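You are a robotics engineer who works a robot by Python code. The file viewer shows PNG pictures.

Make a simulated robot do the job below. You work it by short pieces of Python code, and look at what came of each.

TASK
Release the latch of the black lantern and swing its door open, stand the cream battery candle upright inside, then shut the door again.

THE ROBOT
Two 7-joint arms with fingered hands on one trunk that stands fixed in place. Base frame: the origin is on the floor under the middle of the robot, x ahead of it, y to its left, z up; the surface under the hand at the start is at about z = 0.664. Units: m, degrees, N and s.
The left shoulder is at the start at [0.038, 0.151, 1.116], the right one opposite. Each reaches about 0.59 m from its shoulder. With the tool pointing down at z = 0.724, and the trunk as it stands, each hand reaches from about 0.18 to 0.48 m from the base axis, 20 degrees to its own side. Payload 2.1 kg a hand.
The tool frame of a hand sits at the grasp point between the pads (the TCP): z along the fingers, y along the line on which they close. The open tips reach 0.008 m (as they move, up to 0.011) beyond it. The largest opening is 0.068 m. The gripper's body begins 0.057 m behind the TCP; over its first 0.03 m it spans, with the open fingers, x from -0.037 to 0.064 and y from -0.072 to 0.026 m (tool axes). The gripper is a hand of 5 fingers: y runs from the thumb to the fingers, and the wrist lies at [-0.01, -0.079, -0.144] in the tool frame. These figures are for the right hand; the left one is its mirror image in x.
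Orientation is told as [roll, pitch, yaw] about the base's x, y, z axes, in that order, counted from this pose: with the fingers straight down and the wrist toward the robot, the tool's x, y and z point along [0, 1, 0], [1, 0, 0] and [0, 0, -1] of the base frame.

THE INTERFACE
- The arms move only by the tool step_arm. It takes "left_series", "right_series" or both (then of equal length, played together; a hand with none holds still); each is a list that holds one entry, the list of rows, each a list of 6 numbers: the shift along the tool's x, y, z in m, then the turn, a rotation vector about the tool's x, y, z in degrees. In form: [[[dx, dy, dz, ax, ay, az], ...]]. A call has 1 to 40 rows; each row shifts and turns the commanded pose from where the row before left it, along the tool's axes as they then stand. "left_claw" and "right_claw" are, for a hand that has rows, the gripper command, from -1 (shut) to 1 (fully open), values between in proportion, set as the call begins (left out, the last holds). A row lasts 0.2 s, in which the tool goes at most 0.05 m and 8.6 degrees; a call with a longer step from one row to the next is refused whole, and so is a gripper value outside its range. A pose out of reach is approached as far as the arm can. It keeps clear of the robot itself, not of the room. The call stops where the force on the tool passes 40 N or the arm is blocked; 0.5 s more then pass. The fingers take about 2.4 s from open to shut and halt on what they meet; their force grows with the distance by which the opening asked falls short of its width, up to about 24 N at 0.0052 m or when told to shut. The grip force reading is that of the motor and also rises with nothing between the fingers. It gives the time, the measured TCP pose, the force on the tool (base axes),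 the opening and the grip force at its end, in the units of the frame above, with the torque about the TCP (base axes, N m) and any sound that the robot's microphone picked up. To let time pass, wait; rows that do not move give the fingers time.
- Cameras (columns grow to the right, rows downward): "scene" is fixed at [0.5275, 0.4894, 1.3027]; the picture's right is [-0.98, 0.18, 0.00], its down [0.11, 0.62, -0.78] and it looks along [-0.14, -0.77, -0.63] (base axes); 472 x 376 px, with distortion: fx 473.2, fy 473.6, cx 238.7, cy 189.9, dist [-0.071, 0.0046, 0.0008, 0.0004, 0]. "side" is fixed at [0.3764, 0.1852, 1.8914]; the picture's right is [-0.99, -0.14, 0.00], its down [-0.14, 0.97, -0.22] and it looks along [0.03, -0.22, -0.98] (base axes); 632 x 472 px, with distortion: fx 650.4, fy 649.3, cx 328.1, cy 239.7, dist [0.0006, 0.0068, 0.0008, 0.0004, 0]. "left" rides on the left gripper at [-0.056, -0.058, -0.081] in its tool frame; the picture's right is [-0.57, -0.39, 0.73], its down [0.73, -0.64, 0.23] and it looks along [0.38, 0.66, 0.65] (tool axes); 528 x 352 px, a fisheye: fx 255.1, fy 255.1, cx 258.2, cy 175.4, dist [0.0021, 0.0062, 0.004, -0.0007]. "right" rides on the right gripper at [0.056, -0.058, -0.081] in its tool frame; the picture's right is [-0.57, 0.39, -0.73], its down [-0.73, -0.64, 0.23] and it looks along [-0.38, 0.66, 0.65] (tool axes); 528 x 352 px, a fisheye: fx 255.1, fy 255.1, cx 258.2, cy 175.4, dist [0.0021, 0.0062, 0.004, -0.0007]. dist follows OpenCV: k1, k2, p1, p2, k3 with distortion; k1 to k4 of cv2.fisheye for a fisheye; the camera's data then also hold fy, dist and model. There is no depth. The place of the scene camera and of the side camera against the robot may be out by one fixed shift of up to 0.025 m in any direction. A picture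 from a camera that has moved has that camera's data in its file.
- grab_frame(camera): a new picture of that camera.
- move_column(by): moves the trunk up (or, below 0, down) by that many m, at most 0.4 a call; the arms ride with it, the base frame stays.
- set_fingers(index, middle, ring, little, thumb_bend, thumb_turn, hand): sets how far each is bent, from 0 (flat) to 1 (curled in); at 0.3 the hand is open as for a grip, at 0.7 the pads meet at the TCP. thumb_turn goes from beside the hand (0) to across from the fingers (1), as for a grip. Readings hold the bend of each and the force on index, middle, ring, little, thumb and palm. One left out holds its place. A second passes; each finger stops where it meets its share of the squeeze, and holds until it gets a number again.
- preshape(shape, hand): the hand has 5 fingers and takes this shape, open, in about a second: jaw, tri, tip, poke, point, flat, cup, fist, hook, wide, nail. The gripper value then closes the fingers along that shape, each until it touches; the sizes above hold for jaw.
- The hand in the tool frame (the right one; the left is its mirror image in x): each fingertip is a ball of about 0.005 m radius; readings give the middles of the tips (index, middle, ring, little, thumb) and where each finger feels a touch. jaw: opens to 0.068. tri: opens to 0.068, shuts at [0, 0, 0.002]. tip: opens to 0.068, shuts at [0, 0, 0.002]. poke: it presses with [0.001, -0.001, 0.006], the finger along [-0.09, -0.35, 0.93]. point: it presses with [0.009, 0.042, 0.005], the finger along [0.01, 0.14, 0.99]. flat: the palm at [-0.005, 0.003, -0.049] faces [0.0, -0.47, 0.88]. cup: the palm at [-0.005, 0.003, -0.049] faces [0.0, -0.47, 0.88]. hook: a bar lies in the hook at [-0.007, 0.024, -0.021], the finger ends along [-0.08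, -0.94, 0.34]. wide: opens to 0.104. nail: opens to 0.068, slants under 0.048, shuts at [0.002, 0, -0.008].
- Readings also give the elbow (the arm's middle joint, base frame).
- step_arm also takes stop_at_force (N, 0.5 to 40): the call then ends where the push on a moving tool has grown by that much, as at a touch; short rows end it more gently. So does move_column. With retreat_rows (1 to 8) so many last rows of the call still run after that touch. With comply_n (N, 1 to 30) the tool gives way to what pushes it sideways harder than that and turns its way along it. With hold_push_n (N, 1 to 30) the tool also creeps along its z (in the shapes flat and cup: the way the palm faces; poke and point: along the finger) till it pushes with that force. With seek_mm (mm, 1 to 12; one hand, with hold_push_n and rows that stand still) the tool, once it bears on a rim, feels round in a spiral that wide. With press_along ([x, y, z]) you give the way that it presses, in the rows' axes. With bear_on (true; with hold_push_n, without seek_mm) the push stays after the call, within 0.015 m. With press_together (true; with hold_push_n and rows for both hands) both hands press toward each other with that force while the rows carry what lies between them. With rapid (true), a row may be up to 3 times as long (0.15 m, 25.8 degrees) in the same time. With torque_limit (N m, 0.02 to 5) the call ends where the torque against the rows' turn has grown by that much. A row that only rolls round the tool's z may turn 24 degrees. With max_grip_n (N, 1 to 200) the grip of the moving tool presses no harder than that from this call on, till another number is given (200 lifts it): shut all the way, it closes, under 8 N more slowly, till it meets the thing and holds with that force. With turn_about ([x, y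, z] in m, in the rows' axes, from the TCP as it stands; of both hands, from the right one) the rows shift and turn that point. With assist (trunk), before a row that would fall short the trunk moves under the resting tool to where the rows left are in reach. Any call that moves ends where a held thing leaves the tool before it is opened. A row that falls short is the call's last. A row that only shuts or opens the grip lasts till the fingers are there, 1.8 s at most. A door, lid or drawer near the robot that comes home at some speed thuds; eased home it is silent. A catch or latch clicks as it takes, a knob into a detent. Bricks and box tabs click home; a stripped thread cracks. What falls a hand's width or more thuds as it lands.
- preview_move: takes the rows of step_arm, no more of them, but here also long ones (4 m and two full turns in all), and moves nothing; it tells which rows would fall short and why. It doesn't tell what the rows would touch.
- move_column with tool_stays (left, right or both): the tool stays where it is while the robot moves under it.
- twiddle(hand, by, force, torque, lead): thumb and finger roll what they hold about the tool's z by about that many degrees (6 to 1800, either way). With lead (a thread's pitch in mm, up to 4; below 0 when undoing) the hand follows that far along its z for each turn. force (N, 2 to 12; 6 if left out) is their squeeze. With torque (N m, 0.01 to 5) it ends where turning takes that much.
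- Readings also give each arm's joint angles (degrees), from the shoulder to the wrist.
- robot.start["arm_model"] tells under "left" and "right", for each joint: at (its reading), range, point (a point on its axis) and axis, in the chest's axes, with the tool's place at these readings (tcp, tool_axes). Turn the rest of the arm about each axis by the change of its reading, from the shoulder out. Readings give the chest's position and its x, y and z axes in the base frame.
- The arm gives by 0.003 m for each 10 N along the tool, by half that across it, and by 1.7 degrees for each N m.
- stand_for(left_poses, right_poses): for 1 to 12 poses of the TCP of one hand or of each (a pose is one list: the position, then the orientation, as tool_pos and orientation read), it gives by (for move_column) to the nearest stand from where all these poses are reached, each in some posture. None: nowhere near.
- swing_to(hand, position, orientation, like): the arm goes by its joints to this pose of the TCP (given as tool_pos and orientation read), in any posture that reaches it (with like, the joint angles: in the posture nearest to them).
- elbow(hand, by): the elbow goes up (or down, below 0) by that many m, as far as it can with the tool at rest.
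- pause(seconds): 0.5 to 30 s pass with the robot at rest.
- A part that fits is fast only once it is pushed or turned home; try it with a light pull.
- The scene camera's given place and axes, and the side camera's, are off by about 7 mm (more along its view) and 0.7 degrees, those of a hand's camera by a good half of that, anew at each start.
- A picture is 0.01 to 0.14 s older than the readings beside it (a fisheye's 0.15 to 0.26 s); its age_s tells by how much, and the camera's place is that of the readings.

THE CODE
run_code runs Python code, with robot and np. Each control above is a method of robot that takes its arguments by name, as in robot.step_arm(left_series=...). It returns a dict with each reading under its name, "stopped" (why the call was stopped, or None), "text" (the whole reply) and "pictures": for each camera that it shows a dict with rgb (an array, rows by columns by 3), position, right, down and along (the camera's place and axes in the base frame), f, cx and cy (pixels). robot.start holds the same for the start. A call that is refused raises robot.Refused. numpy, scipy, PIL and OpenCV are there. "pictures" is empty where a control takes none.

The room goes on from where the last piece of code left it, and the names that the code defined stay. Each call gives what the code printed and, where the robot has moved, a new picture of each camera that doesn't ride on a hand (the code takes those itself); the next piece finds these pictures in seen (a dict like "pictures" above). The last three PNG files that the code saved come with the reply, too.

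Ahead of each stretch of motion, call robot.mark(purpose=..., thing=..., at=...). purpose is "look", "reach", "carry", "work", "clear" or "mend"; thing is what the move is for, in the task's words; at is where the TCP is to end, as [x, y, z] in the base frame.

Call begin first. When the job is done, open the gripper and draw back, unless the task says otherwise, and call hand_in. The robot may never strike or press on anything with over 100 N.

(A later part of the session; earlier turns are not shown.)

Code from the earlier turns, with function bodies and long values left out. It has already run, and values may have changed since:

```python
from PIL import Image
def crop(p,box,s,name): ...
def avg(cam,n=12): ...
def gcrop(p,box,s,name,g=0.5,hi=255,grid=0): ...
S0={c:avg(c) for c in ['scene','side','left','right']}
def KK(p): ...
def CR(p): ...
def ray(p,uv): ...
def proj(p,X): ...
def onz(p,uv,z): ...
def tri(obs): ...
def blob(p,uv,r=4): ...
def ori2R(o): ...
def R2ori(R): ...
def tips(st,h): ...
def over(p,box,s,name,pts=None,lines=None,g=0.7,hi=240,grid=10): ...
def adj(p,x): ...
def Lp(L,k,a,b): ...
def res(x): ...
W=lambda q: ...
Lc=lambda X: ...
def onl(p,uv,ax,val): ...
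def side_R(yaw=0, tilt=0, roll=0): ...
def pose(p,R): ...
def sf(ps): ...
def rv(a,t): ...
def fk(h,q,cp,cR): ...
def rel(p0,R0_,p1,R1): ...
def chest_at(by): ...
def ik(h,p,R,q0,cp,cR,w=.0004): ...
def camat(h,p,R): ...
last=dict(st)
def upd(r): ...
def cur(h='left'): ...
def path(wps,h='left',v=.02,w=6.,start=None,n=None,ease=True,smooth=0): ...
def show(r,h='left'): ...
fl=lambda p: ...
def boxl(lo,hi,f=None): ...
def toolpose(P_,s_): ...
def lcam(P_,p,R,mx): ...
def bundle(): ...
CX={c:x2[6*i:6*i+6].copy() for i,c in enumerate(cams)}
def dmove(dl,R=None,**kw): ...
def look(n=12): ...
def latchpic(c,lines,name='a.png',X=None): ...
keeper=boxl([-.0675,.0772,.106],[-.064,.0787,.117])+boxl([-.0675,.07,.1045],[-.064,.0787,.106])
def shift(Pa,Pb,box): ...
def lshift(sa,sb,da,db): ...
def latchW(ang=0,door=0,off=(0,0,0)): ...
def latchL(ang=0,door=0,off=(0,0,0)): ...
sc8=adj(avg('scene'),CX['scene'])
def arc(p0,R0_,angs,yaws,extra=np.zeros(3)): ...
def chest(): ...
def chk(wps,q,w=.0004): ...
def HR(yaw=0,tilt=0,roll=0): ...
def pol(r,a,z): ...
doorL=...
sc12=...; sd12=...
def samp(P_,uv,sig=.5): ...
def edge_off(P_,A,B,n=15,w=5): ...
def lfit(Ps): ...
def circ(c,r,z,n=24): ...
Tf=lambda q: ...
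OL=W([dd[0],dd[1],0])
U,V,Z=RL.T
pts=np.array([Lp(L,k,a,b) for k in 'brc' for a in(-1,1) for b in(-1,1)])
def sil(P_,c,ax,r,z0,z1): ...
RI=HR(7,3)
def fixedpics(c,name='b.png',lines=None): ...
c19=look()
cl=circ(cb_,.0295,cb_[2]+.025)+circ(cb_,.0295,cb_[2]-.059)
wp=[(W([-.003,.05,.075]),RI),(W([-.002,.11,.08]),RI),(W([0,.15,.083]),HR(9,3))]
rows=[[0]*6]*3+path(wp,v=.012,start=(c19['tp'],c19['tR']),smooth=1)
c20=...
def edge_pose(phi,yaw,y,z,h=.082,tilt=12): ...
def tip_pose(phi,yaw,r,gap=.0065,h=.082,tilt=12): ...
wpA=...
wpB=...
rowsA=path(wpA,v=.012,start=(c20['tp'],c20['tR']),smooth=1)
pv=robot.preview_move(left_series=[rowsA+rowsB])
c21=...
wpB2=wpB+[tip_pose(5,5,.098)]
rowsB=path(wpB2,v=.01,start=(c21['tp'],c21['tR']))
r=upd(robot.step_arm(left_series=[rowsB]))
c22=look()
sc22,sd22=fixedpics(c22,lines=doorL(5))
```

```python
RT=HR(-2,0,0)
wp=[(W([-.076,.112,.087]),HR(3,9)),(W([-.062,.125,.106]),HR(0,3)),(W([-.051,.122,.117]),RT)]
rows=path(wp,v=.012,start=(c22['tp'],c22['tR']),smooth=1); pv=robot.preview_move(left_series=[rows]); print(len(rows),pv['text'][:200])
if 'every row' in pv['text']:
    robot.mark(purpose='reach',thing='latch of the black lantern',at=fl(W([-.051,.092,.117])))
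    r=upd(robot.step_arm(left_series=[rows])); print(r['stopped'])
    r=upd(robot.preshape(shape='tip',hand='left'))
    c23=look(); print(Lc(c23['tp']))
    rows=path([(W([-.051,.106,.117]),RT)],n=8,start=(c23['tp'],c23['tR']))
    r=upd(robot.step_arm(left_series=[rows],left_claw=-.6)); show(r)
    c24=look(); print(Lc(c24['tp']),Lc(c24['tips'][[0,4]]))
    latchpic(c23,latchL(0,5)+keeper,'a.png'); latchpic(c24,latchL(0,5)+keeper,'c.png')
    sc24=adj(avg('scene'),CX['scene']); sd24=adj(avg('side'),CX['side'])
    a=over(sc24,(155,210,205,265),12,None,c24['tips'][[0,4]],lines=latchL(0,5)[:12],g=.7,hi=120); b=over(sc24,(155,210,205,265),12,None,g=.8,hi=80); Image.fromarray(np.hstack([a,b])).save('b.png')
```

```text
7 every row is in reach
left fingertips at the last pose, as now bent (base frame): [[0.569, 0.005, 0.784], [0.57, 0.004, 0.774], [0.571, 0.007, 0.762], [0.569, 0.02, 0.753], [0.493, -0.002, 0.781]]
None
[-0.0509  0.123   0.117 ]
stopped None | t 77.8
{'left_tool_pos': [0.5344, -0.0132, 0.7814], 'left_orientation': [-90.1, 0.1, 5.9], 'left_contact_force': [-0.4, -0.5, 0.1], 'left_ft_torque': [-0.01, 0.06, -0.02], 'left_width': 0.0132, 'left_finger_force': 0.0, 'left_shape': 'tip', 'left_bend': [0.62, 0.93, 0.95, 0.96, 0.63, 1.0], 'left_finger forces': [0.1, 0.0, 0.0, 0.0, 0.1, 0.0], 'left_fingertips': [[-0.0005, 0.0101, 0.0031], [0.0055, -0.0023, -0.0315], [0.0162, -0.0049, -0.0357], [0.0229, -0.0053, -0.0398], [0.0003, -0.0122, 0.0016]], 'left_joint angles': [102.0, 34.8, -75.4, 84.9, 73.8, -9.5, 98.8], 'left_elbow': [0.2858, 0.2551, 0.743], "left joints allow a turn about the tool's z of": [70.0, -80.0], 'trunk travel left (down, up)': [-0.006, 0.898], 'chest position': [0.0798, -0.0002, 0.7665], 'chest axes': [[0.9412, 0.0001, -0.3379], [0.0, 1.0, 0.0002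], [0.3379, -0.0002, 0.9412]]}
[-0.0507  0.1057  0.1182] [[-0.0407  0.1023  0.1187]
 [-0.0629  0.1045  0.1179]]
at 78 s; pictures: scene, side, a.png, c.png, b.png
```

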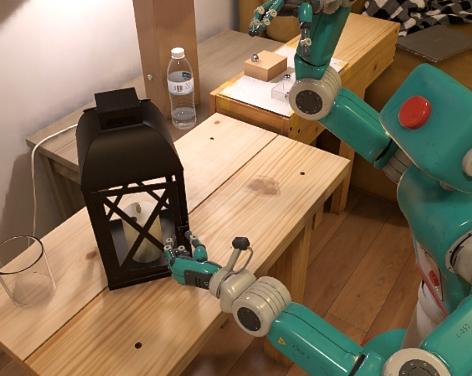

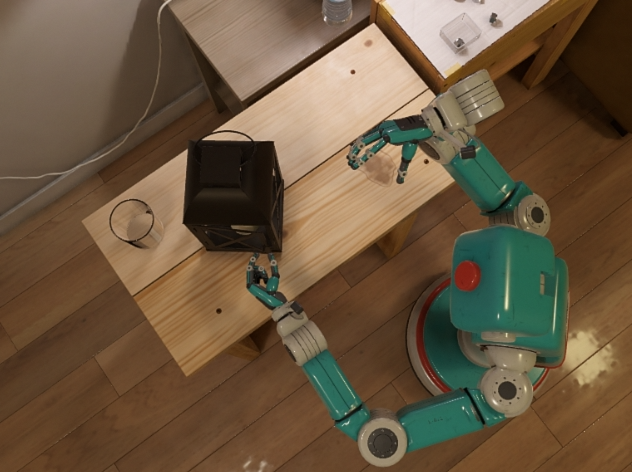

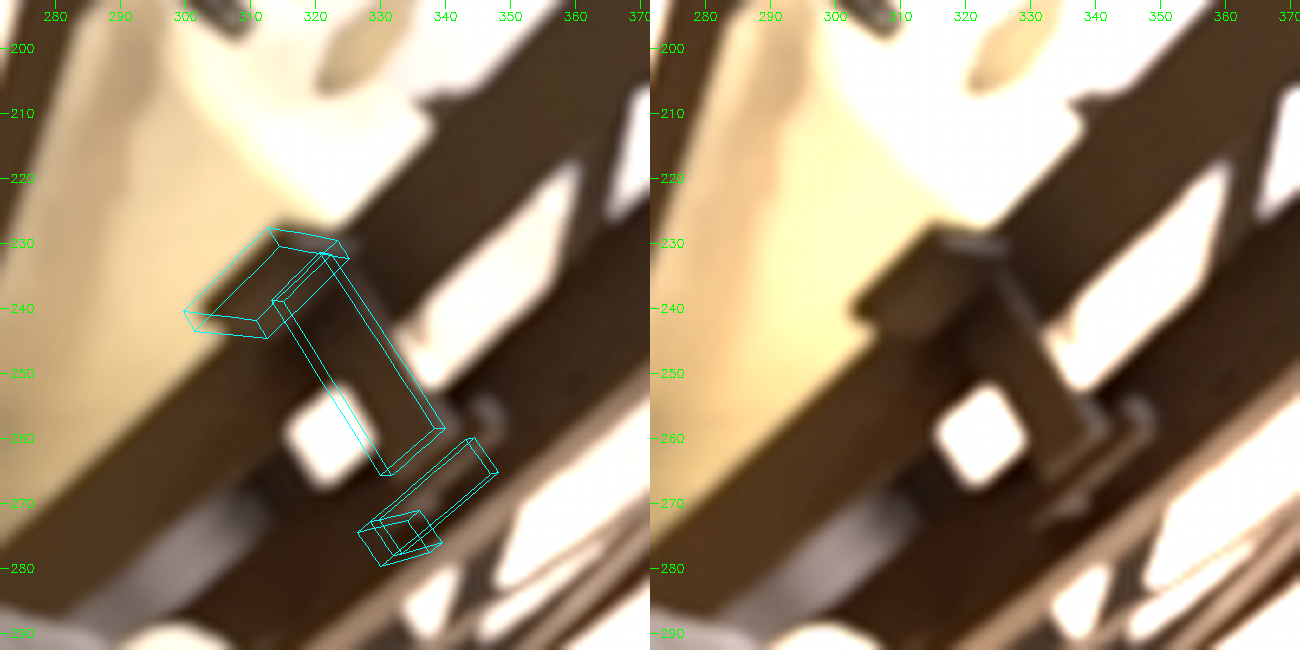

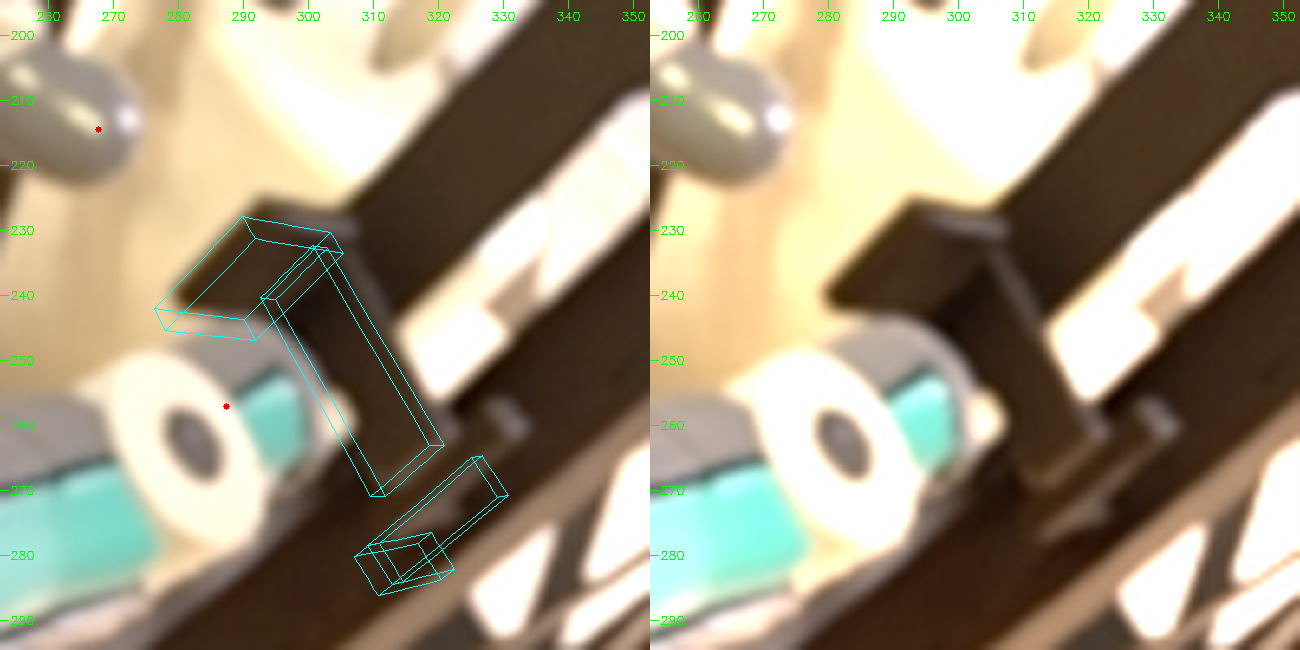

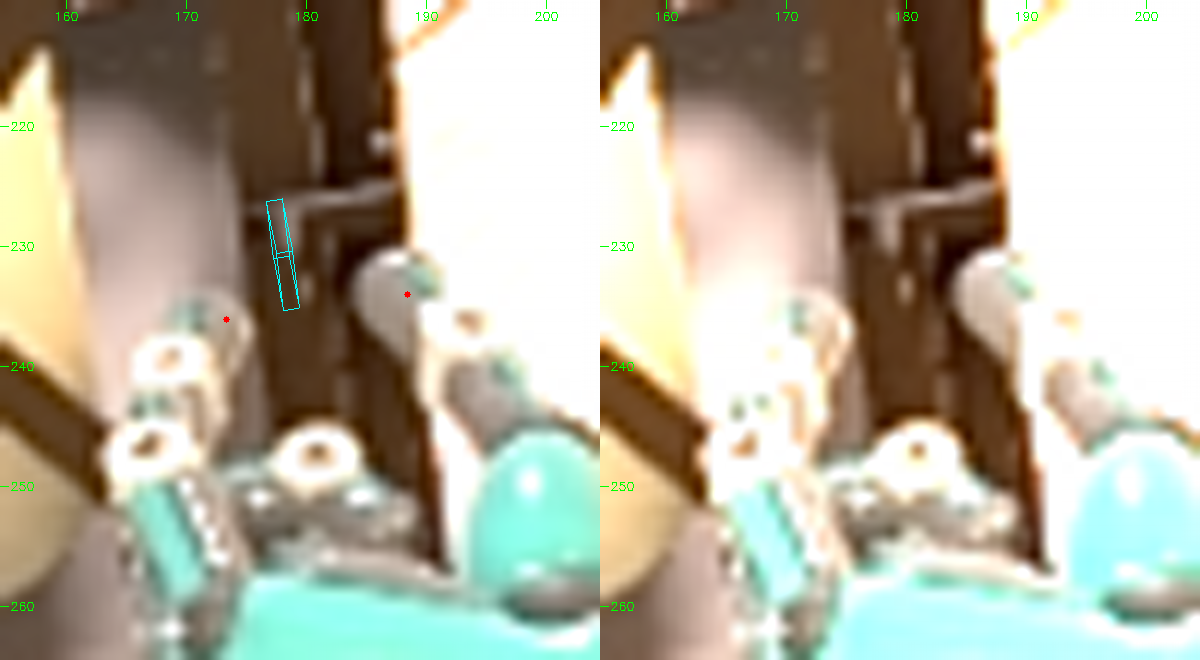

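```python
rows=dmove([.0002,-.0133,-.0012],v=.004,ease=False)
r=upd(robot.step_arm(left_series=[rows])); show(r)
r=upd(robot.step_arm(left_series=[[[0]*6]*3],left_claw=-1,max_grip_n=8)); show(r)
c25=look(); print(Lc(c25['tp']),Lc(c25['tips'][[0,4]]))
latchpic(c25,latchL(0,5)+keeper,'a.png')
sc25=adj(avg('scene'),CX['scene']); sd25=adj(avg('side'),CX['side']); lshift(sc24,sc25,sd24,sd25)
rows=[[0,0,0,0,0,-3]]+[[0,0,0,0,0,-6]]*8+[[0,0,0,0,0,-3]]
print(robot.preview_move(left_series=[rows+[[0,0,.01,0,0,0]]+[[0,0,0,0,0,6]]*9])['text'])
```

```text
stopped None | t 78.9
{'left_tool_pos': [0.5367, -0.0263, 0.7805], 'left_orientation': [-90.1, 0.0, 5.9], 'left_contact_force': [0.5, -0.1, 0.6], 'left_ft_torque': [0.0, 0.01, -0.01], 'left_width': 0.0132, 'left_finger_force': 0.0, 'left_shape': 'tip', 'left_bend': [0.62, 0.93, 0.95, 0.96, 0.63, 1.0], 'left_finger forces': [0.1, 0.0, 0.0, 0.1, 0.0, 0.1], 'left_fingertips': [[-0.0005, 0.0101, 0.0031], [0.0055, -0.0023, -0.0315], [0.0162, -0.0049, -0.0357], [0.0229, -0.0053, -0.0398], [0.0003, -0.0122, 0.0016]], 'left_joint angles': [99.5, 31.4, -71.6, 83.6, 67.2, -11.9, 102.2], 'left_elbow': [0.2887, 0.2466, 0.7343], "left joints allow a turn about the tool's z of": [70.0, -80.0], 'trunk travel left (down, up)': [-0.006, 0.898], 'chest position': [0.0798, -0.0003, 0.7665], 'chest axes': [[0.9412, 0.0001, -0.3379], [0.0, 1.0, 0.0004], [0.3379, -0.0004, 0.9412]]}
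stopped None | t 80.4
{'left_tool_pos': [0.5363, -0.0262, 0.7805], 'left_orientation': [-90.1, 0.1, 5.9], 'left_contact_force': [-1.1, -1.0, 0.5], 'left_mean force': [-0.79, 0.16, -0.07], 'left_ft_torque': [0.01, -0.01, -0.01], 'left_width': 0.0, 'left_finger_force': 8.2, 'left_shape': 'tip', 'left_bend': [0.71, 0.96, 0.98, 0.99, 0.7, 1.0], 'left_finger forces': [7.3, 0.0, 0.0, 0.1, 8.9, 0.0], 'left_fingertips': [[-0.0009, 0.0032, 0.0021], [0.0058, -0.0016, -0.0337], [0.0157, -0.0051, -0.0401], [0.0245, -0.0057, -0.044], [0.0004, -0.0048, 0.0017]], 'left_touch': [[-0.0005, 0.0007, 0.0013], None, None, None, [-0.0001, -0.0012, 0.0025]], 'left_joint angles': [99.5, 31.4, -71.6, 83.6, 67.3, -11.9, 102.2], 'left_elbow': [0.2887, 0.2466, 0.7343], "left joints allow a turn about the tool's z of": [70.0, -80.0], 'trunk travel left (down, up)': [-0.006, 0.898], 'chest position': [0.0795, -0.0003, 0.7665], 'chest axes': [[0.9413, 0.0001, -0.3375], [0.0, 1.0, 0.0003], [0.3375, -0.0003, 0.9413]]}
[-0.0515  0.0917  0.1171] [[-0.0484  0.0895  0.118 ]
 [-0.0564  0.0901  0.1167]]
scene cap (array([-0.25, -0.06], dtype=float32), 0.996)
scene baseHinge (array([-0.02, -0.06], dtype=float32), 0.999)
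scene roofLatch (array([-0.33, -0.36], dtype=float32), 0.986)
side roof far hinge (array([-0.1 ,  0.01], dtype=float32), 0.998)
side roof far latch (array([-0.19, -0.19], dtype=float32), 0.992)
side base hinge (array([-0.02, -0.03], dtype=float32), 0.999)
side roof hinge (array([-0.1 , -0.21], dtype=float32), 0.995)
every row is in reach
left fingertips at the last pose, as now bent (base frame): [[0.541, -0.038, 0.781], [0.532, -0.003, 0.774], [0.528, 0.003, 0.764], [0.528, 0.007, 0.756], [0.533, -0.039, 0.78]]
at 80 s; pictures: scene, side, a.png
```

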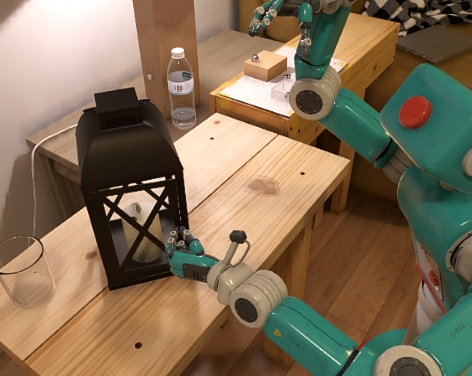

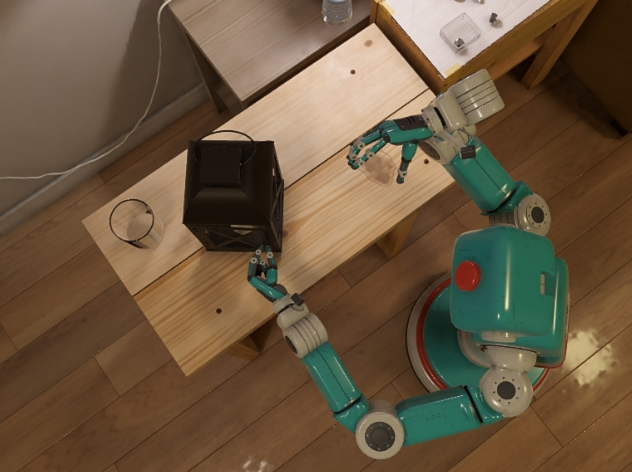

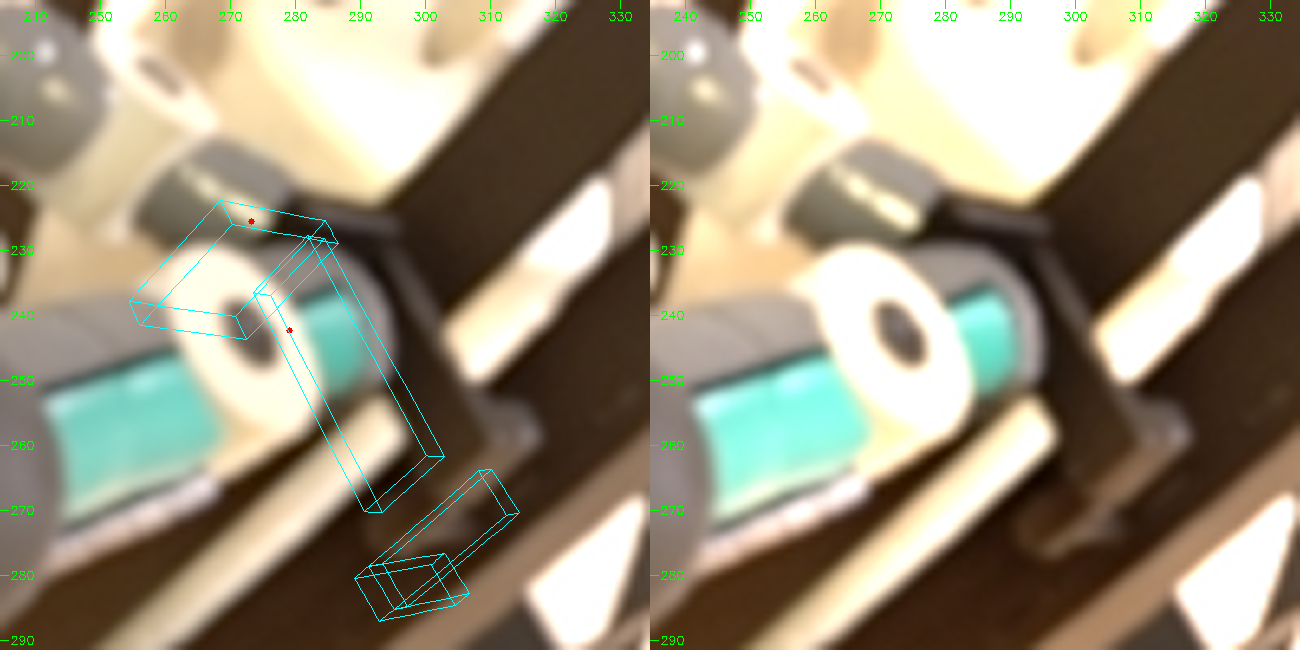

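```python
robot.mark(purpose='work',thing='latch of the black lantern',at=fl(cur()[0]))
rows=[[0,-.0004,-.0006,0,0,-3]]+[[0,0,0,0,0,-6]]*8+[[0,0,0,0,0,-3]]
r=upd(robot.step_arm(left_series=[rows],turn_about=[-.0005,-.0005,0])); show(r)
c26=look(); print(Lc(c26['tp'])); latchpic(c26,latchL(45,3)+keeper,'a.png')
over(c26,(0,0,528,352),2,'b.png',pts,g=.6,grid=20)
sc26=adj(avg('scene'),CX['scene']); sd26=adj(avg('side'),CX['side']); lshift(sc24,sc26,sd24,sd26)
a=gcrop(sc26,(130,160,200,250),9,None,.6,120,10); b=gcrop(sc8,(130,160,200,250),9,None,.6,120,10); Image.fromarray(np.hstack([a,b])).save('c.png')
```

```text
stopped None | t 82.8
{'left_tool_pos': [0.5341, -0.0266, 0.7799], 'left_orientation': [-90.3, 54.2, 5.8], 'left_contact_force': [1.3, -0.8, 3.3], 'left_ft_torque': [-0.03, -0.03, 0.0], 'left_width': 0.0, 'left_finger_force': 7.7, 'left_shape': 'tip', 'left_bend': [0.71, 1.0, 1.0, 1.0, 0.7, 1.0], 'left_finger forces': [7.3, 0.0, 0.1, 0.0, 8.7, 0.0], 'left_fingertips': [[-0.0009, 0.0032, 0.0021], [0.0064, -0.0015, -0.0384], [0.0157, -0.0032, -0.0429], [0.0239, -0.0041, -0.0456], [0.0004, -0.0043, 0.0017]], 'left_touch': [[-0.0006, 0.0011, 0.002], None, None, None, [0.0003, -0.0015, 0.0021]], 'left_joint angles': [109.6, 24.4, -67.4, 68.2, 101.1, -52.8, 116.5], 'left_elbow': [0.301, 0.2191, 0.7716], "left joints allow a turn about the tool's z of": [130.0, -30.0], 'trunk travel left (down, up)': [-0.006, 0.898], 'chest position': [0.0797, -0.0003, 0.7665], 'chest axes': [[0.9412, 0.0002, -0.3377], [0.0, 1.0, 0.0004], [0.3377, -0.0004, 0.9412]]}
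[-0.0528  0.0917  0.1174]
scene cap (array([ 0., -0.], dtype=float32), 1.0)
scene baseHinge (array([-0.04, -0.05], dtype=float32), 0.999)
scene roofLatch (array([-0.14, -0.29], dtype=float32), 0.989)
side roof far hinge (array([ 0.01, -0.01], dtype=float32), 1.0)
side roof far latch (array([0.01, 0.02], dtype=float32), 1.0)
side base hinge (array([-0.  , -0.03], dtype=float32), 0.999)
side roof hinge (array([-0.  ,  0.02], dtype=float32), 1.0)
at 83 s; pictures: scene, side, a.png, b.png, c.png
```

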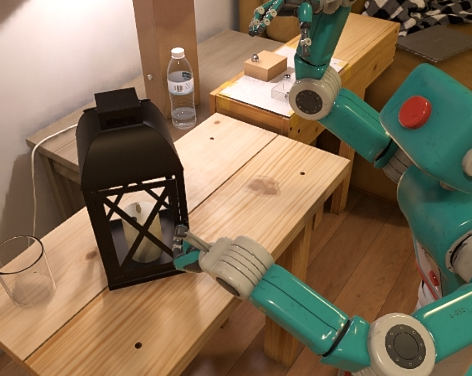

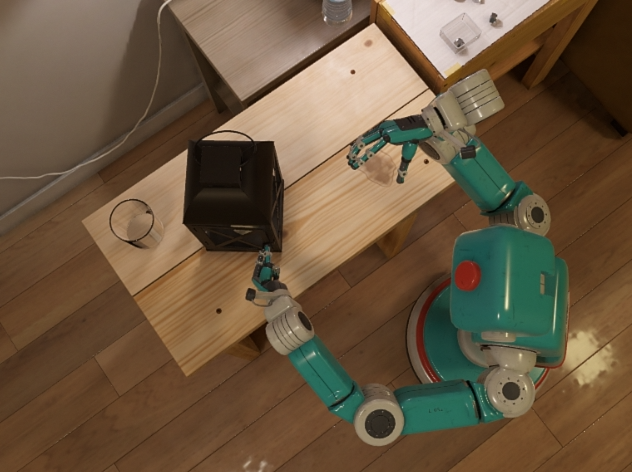

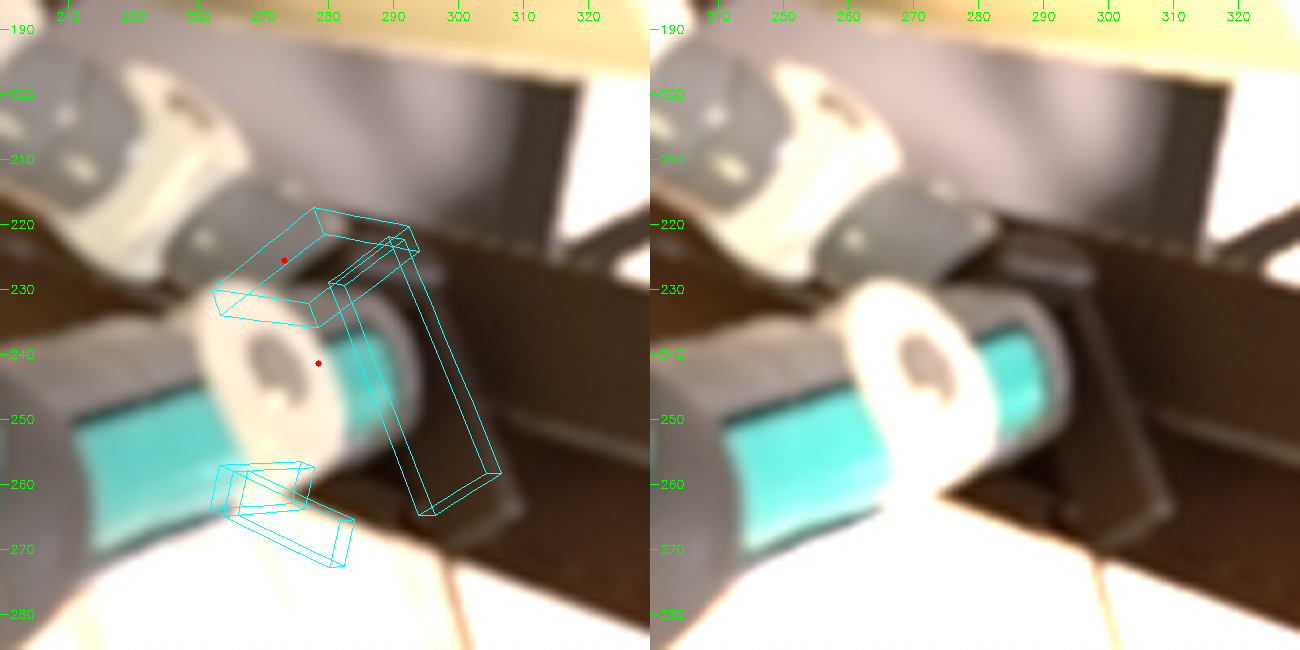

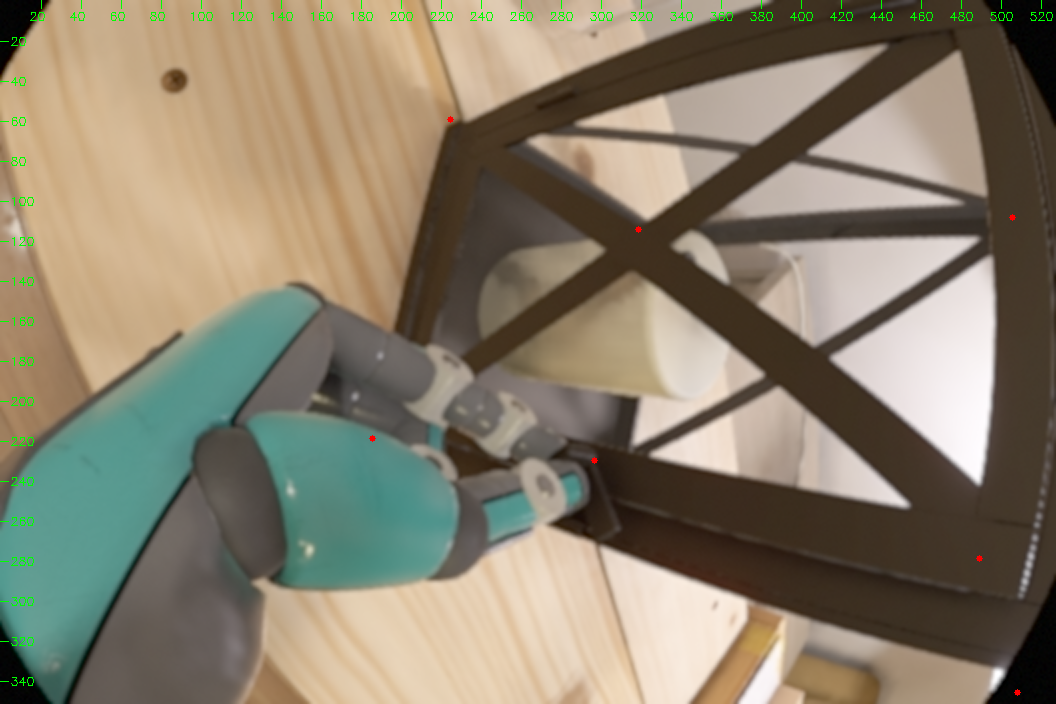

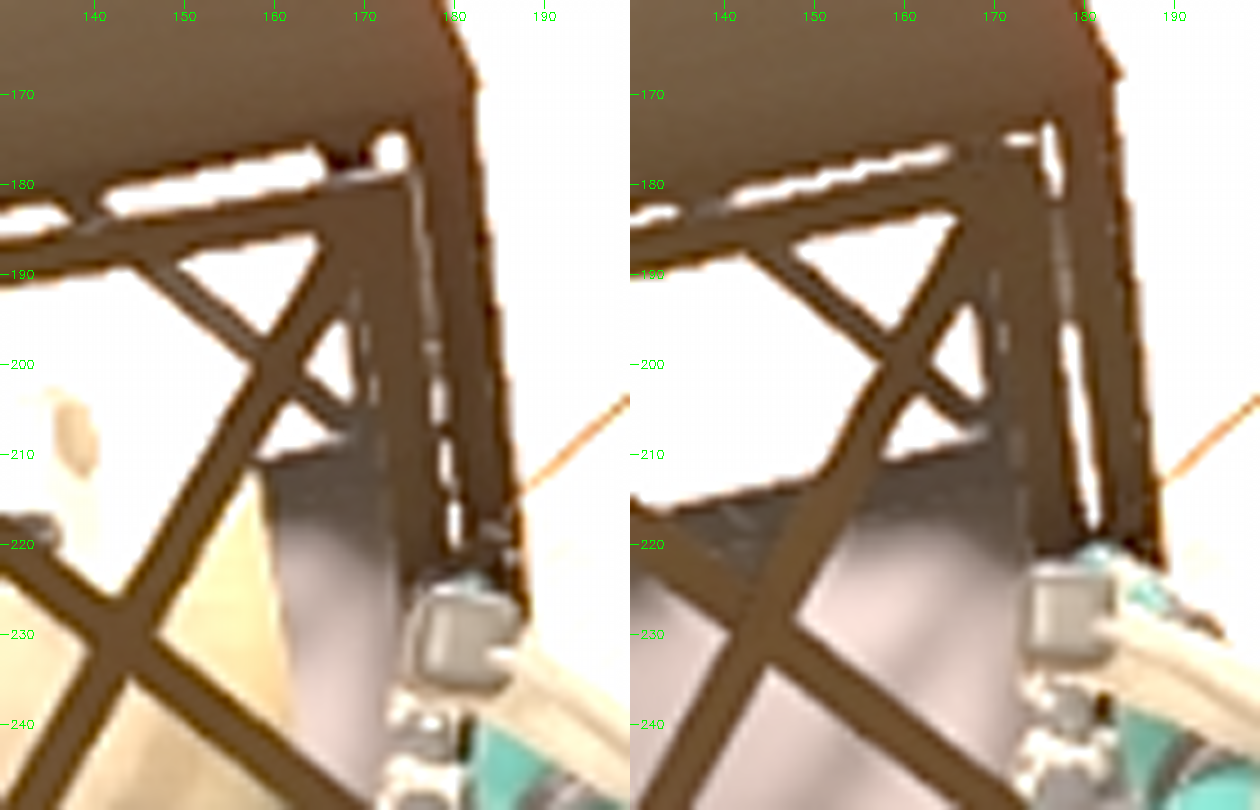

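```python
robot.mark(purpose='work',thing='door of the black lantern',at=fl(cur()[0]-.0068*V))
rows=dmove([0,-.0068,.0006],v=.002,ease=False)
r=upd(robot.step_arm(left_series=[rows])); show(r)
c27=look(); print(Lc(c27['tp'])); latchpic(c27,latchL(45,0)+keeper,'a.png')
over(c27,(0,0,528,352),2,'b.png',pts,g=.6,grid=20)
sc27=adj(avg('scene'),CX['scene']); sd27=adj(avg('side'),CX['side']); lshift(sc24,sc27,sd24,sd27)
a=gcrop(sc27,(130,160,200,250),9,None,.6,120,10); b=gcrop(S0['scene'],(132,161,202,251),9,None,.6,120,10); Image.fromarray(np.hstack([a,b])).save('c.png')
```

```text
stopped None | t 84.0
{'left_tool_pos': [0.5345, -0.0343, 0.7812], 'left_orientation': [-90.0, 54.1, 5.8], 'left_contact_force': [-1.8, 1.7, 0.6], 'left_ft_torque': [0.0, 0.02, -0.01], 'left_width': 0.0, 'left_finger_force': 7.9, 'left_shape': 'tip', 'left_bend': [0.71, 1.0, 1.0, 1.0, 0.7, 1.0], 'left_finger forces': [6.9, 0.0, 0.1, 0.0, 8.6, 0.1], 'left_fingertips': [[-0.0009, 0.0032, 0.0021], [0.0064, -0.0015, -0.0384], [0.0157, -0.0032, -0.0429], [0.0239, -0.0041, -0.0456], [0.0012, -0.0036, 0.0024]], 'left_touch': [[-0.0009, 0.0013, 0.0017], None, None, None, [0.0001, -0.0022, 0.002]], 'left_joint angles': [110.0, 22.8, -67.6, 66.8, 100.6, -52.6, 116.7], 'left_elbow': [0.3042, 0.2114, 0.7732], "left joints allow a turn about the tool's z of": [130.0, -30.0], 'trunk travel left (down, up)': [-0.006, 0.898], 'chest position': [0.0794, -0.0, 0.7665], 'chest axes': [[0.9413, 0.0001, -0.3374], [-0.0001, 1.0, 0.0], [0.3374, 0.0, 0.9413]], 'heard': 'thud'}
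[-0.0531  0.084   0.1177]
scene cap (array([-0.43, -0.1 ], dtype=float32), 0.99)
scene baseHinge (array([-0.17, -0.16], dtype=float32), 0.99)
scene roofLatch (array([-0.64, -0.62], dtype=float32), 0.982)
side roof far hinge (array([-0.21,  0.03], dtype=float32), 0.996)
side roof far latch (array([-0.32, -0.22], dtype=float32), 0.985)
side base hinge (array([-0.1 , -0.07], dtype=float32), 0.993)
side roof hinge (array([-0.26, -0.43], dtype=float32), 0.979)
at 84 s; pictures: scene, side, a.png, b.png, c.png
```

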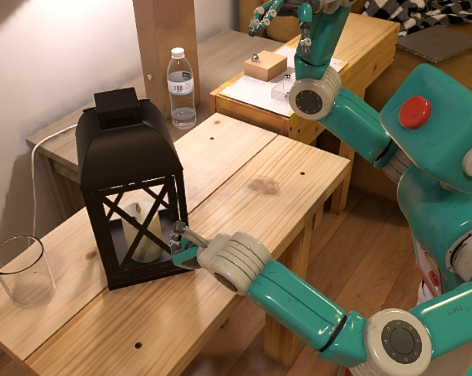

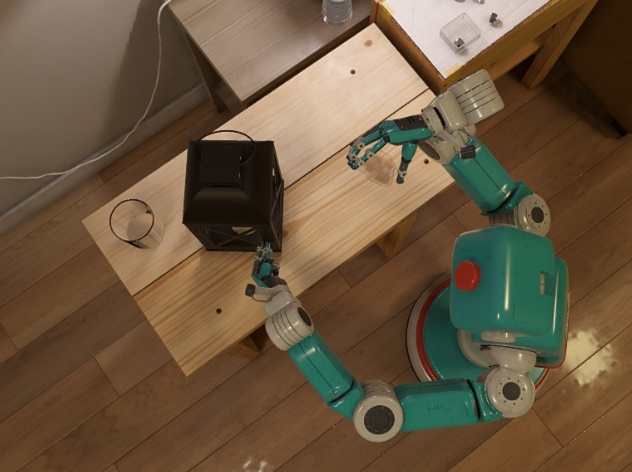

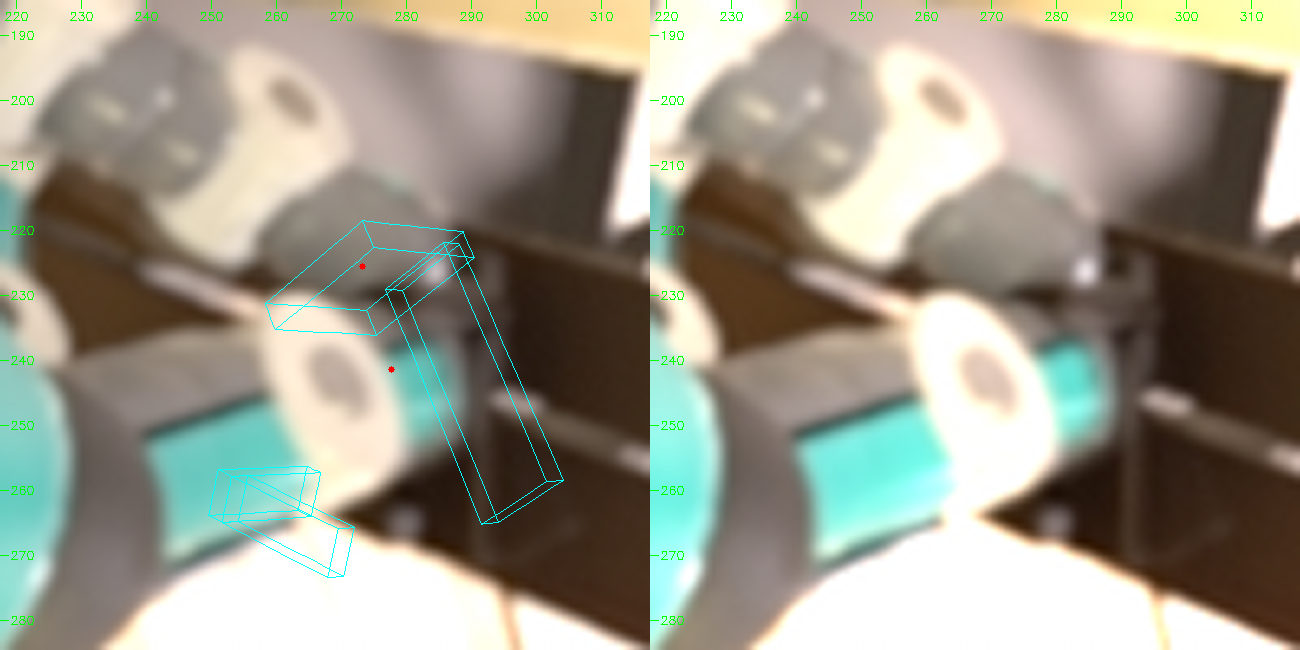

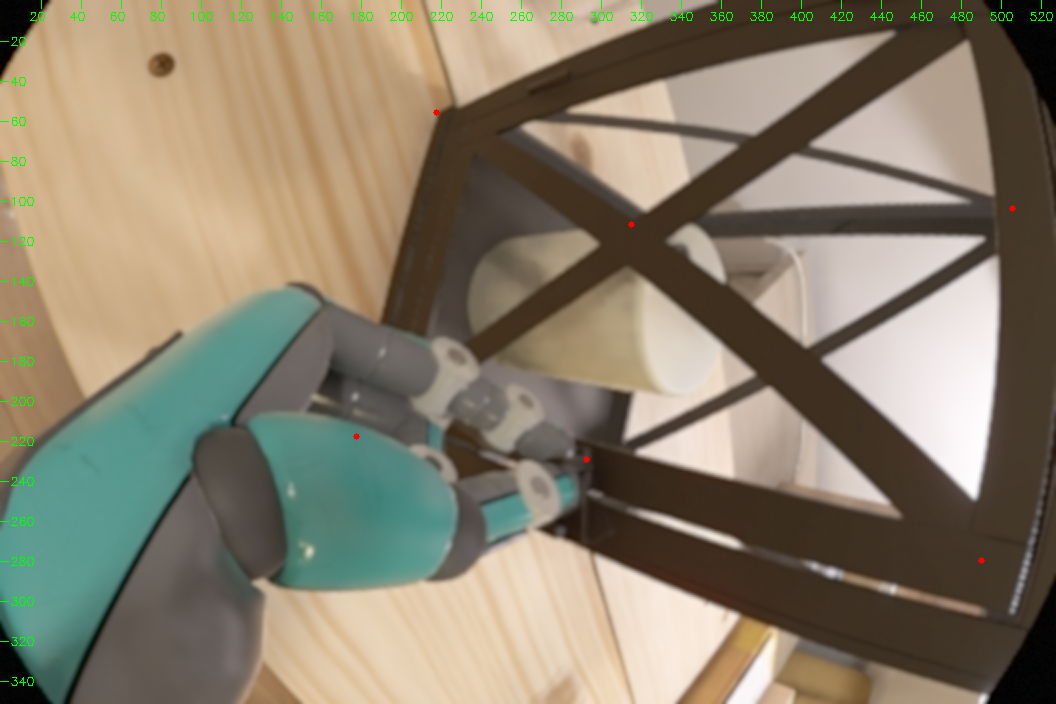

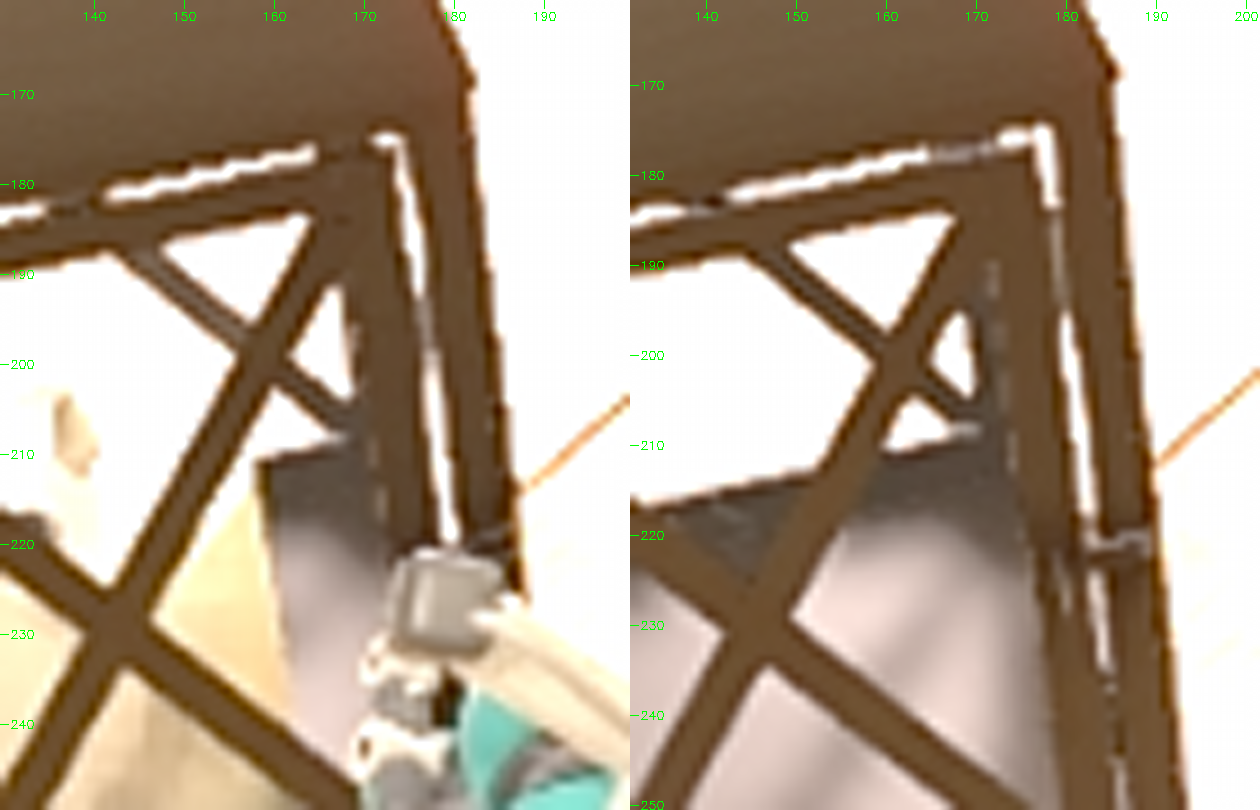

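```python
robot.mark(purpose='work',thing='latch of the black lantern',at=fl(cur()[0]))
rows=[[0,0,0,0,0,3]]+[[0,0,0,0,0,6]]*7+[[0,0,0,0,0,3]]
r=upd(robot.step_arm(left_series=[rows],turn_about=[-.0005,-.0005,0])); show(r)
c28=look(); print(Lc(c28['tp'])); latchpic(c28,latchL(0,0)+keeper,'a.png')
over(c28,(0,0,528,352),2,'b.png',pts,g=.6,grid=20)
sc28=adj(avg('scene'),CX['scene']); sd28=adj(avg('side'),CX['side']); lshift(sc24,sc28,sd24,sd28)
a=gcrop(sc28,(130,160,200,250),9,None,.6,120,10); b=gcrop(S0['scene'],(132,161,202,251),9,None,.6,120,10); Image.fromarray(np.hstack([a,b])).save('c.png')
```

```text
stopped None | t 86.7
{'left_tool_pos': [0.5354, -0.0338, 0.7797], 'left_orientation': [-89.7, 5.7, 6.2], 'left_contact_force': [0.1, 0.5, 0.4], 'left_ft_torque': [-0.03, 0.03, 0.01], 'left_width': 0.0, 'left_finger_force': 7.9, 'left_shape': 'tip', 'left_bend': [0.7, 1.0, 1.0, 1.0, 0.7, 1.0], 'left_finger forces': [8.6, 0.1, 0.1, 0.0, 7.8, 0.0], 'left_fingertips': [[-0.0037, 0.0043, 0.0023], [0.0064, -0.0015, -0.0384], [0.0157, -0.0032, -0.0429], [0.0239, -0.0041, -0.0456], [-0.002, -0.0043, 0.0018]], 'left_touch': [[-0.0021, 0.0019, 0.003], None, None, None, [-0.0014, -0.0015, 0.002]], 'left_joint angles': [100.8, 30.3, -71.2, 84.1, 66.0, -17.5, 108.7], 'left_elbow': [0.2918, 0.2377, 0.7391], "left joints allow a turn about the tool's z of": [80.0, -70.0], 'trunk travel left (down, up)': [-0.006, 0.898], 'chest position': [0.0807, -0.0002, 0.7671], 'chest axes': [[0.9407, 0.0001, -0.3392], [0.0, 1.0, 0.0003], [0.3392, -0.0003, 0.9407]]}
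[-0.0524  0.0857  0.1156]
scene cap (array([-0.65, -0.1 ], dtype=float32), 0.997)
scene baseHinge (array([-0.32, -0.23], dtype=float32), 0.974)
scene roofLatch (array([-0.92, -0.38], dtype=float32), 0.972)
side roof far hinge (array([-0.28,  0.09], dtype=float32), 0.989)
side roof far latch (array([-0.45, -0.24], dtype=float32), 0.978)
side base hinge (array([-0.21, -0.21], dtype=float32), 0.983)
side roof hinge (array([-0.55, -0.53], dtype=float32), 0.999)
at 87 s; pictures: scene, side, a.png, b.png, c.png
```

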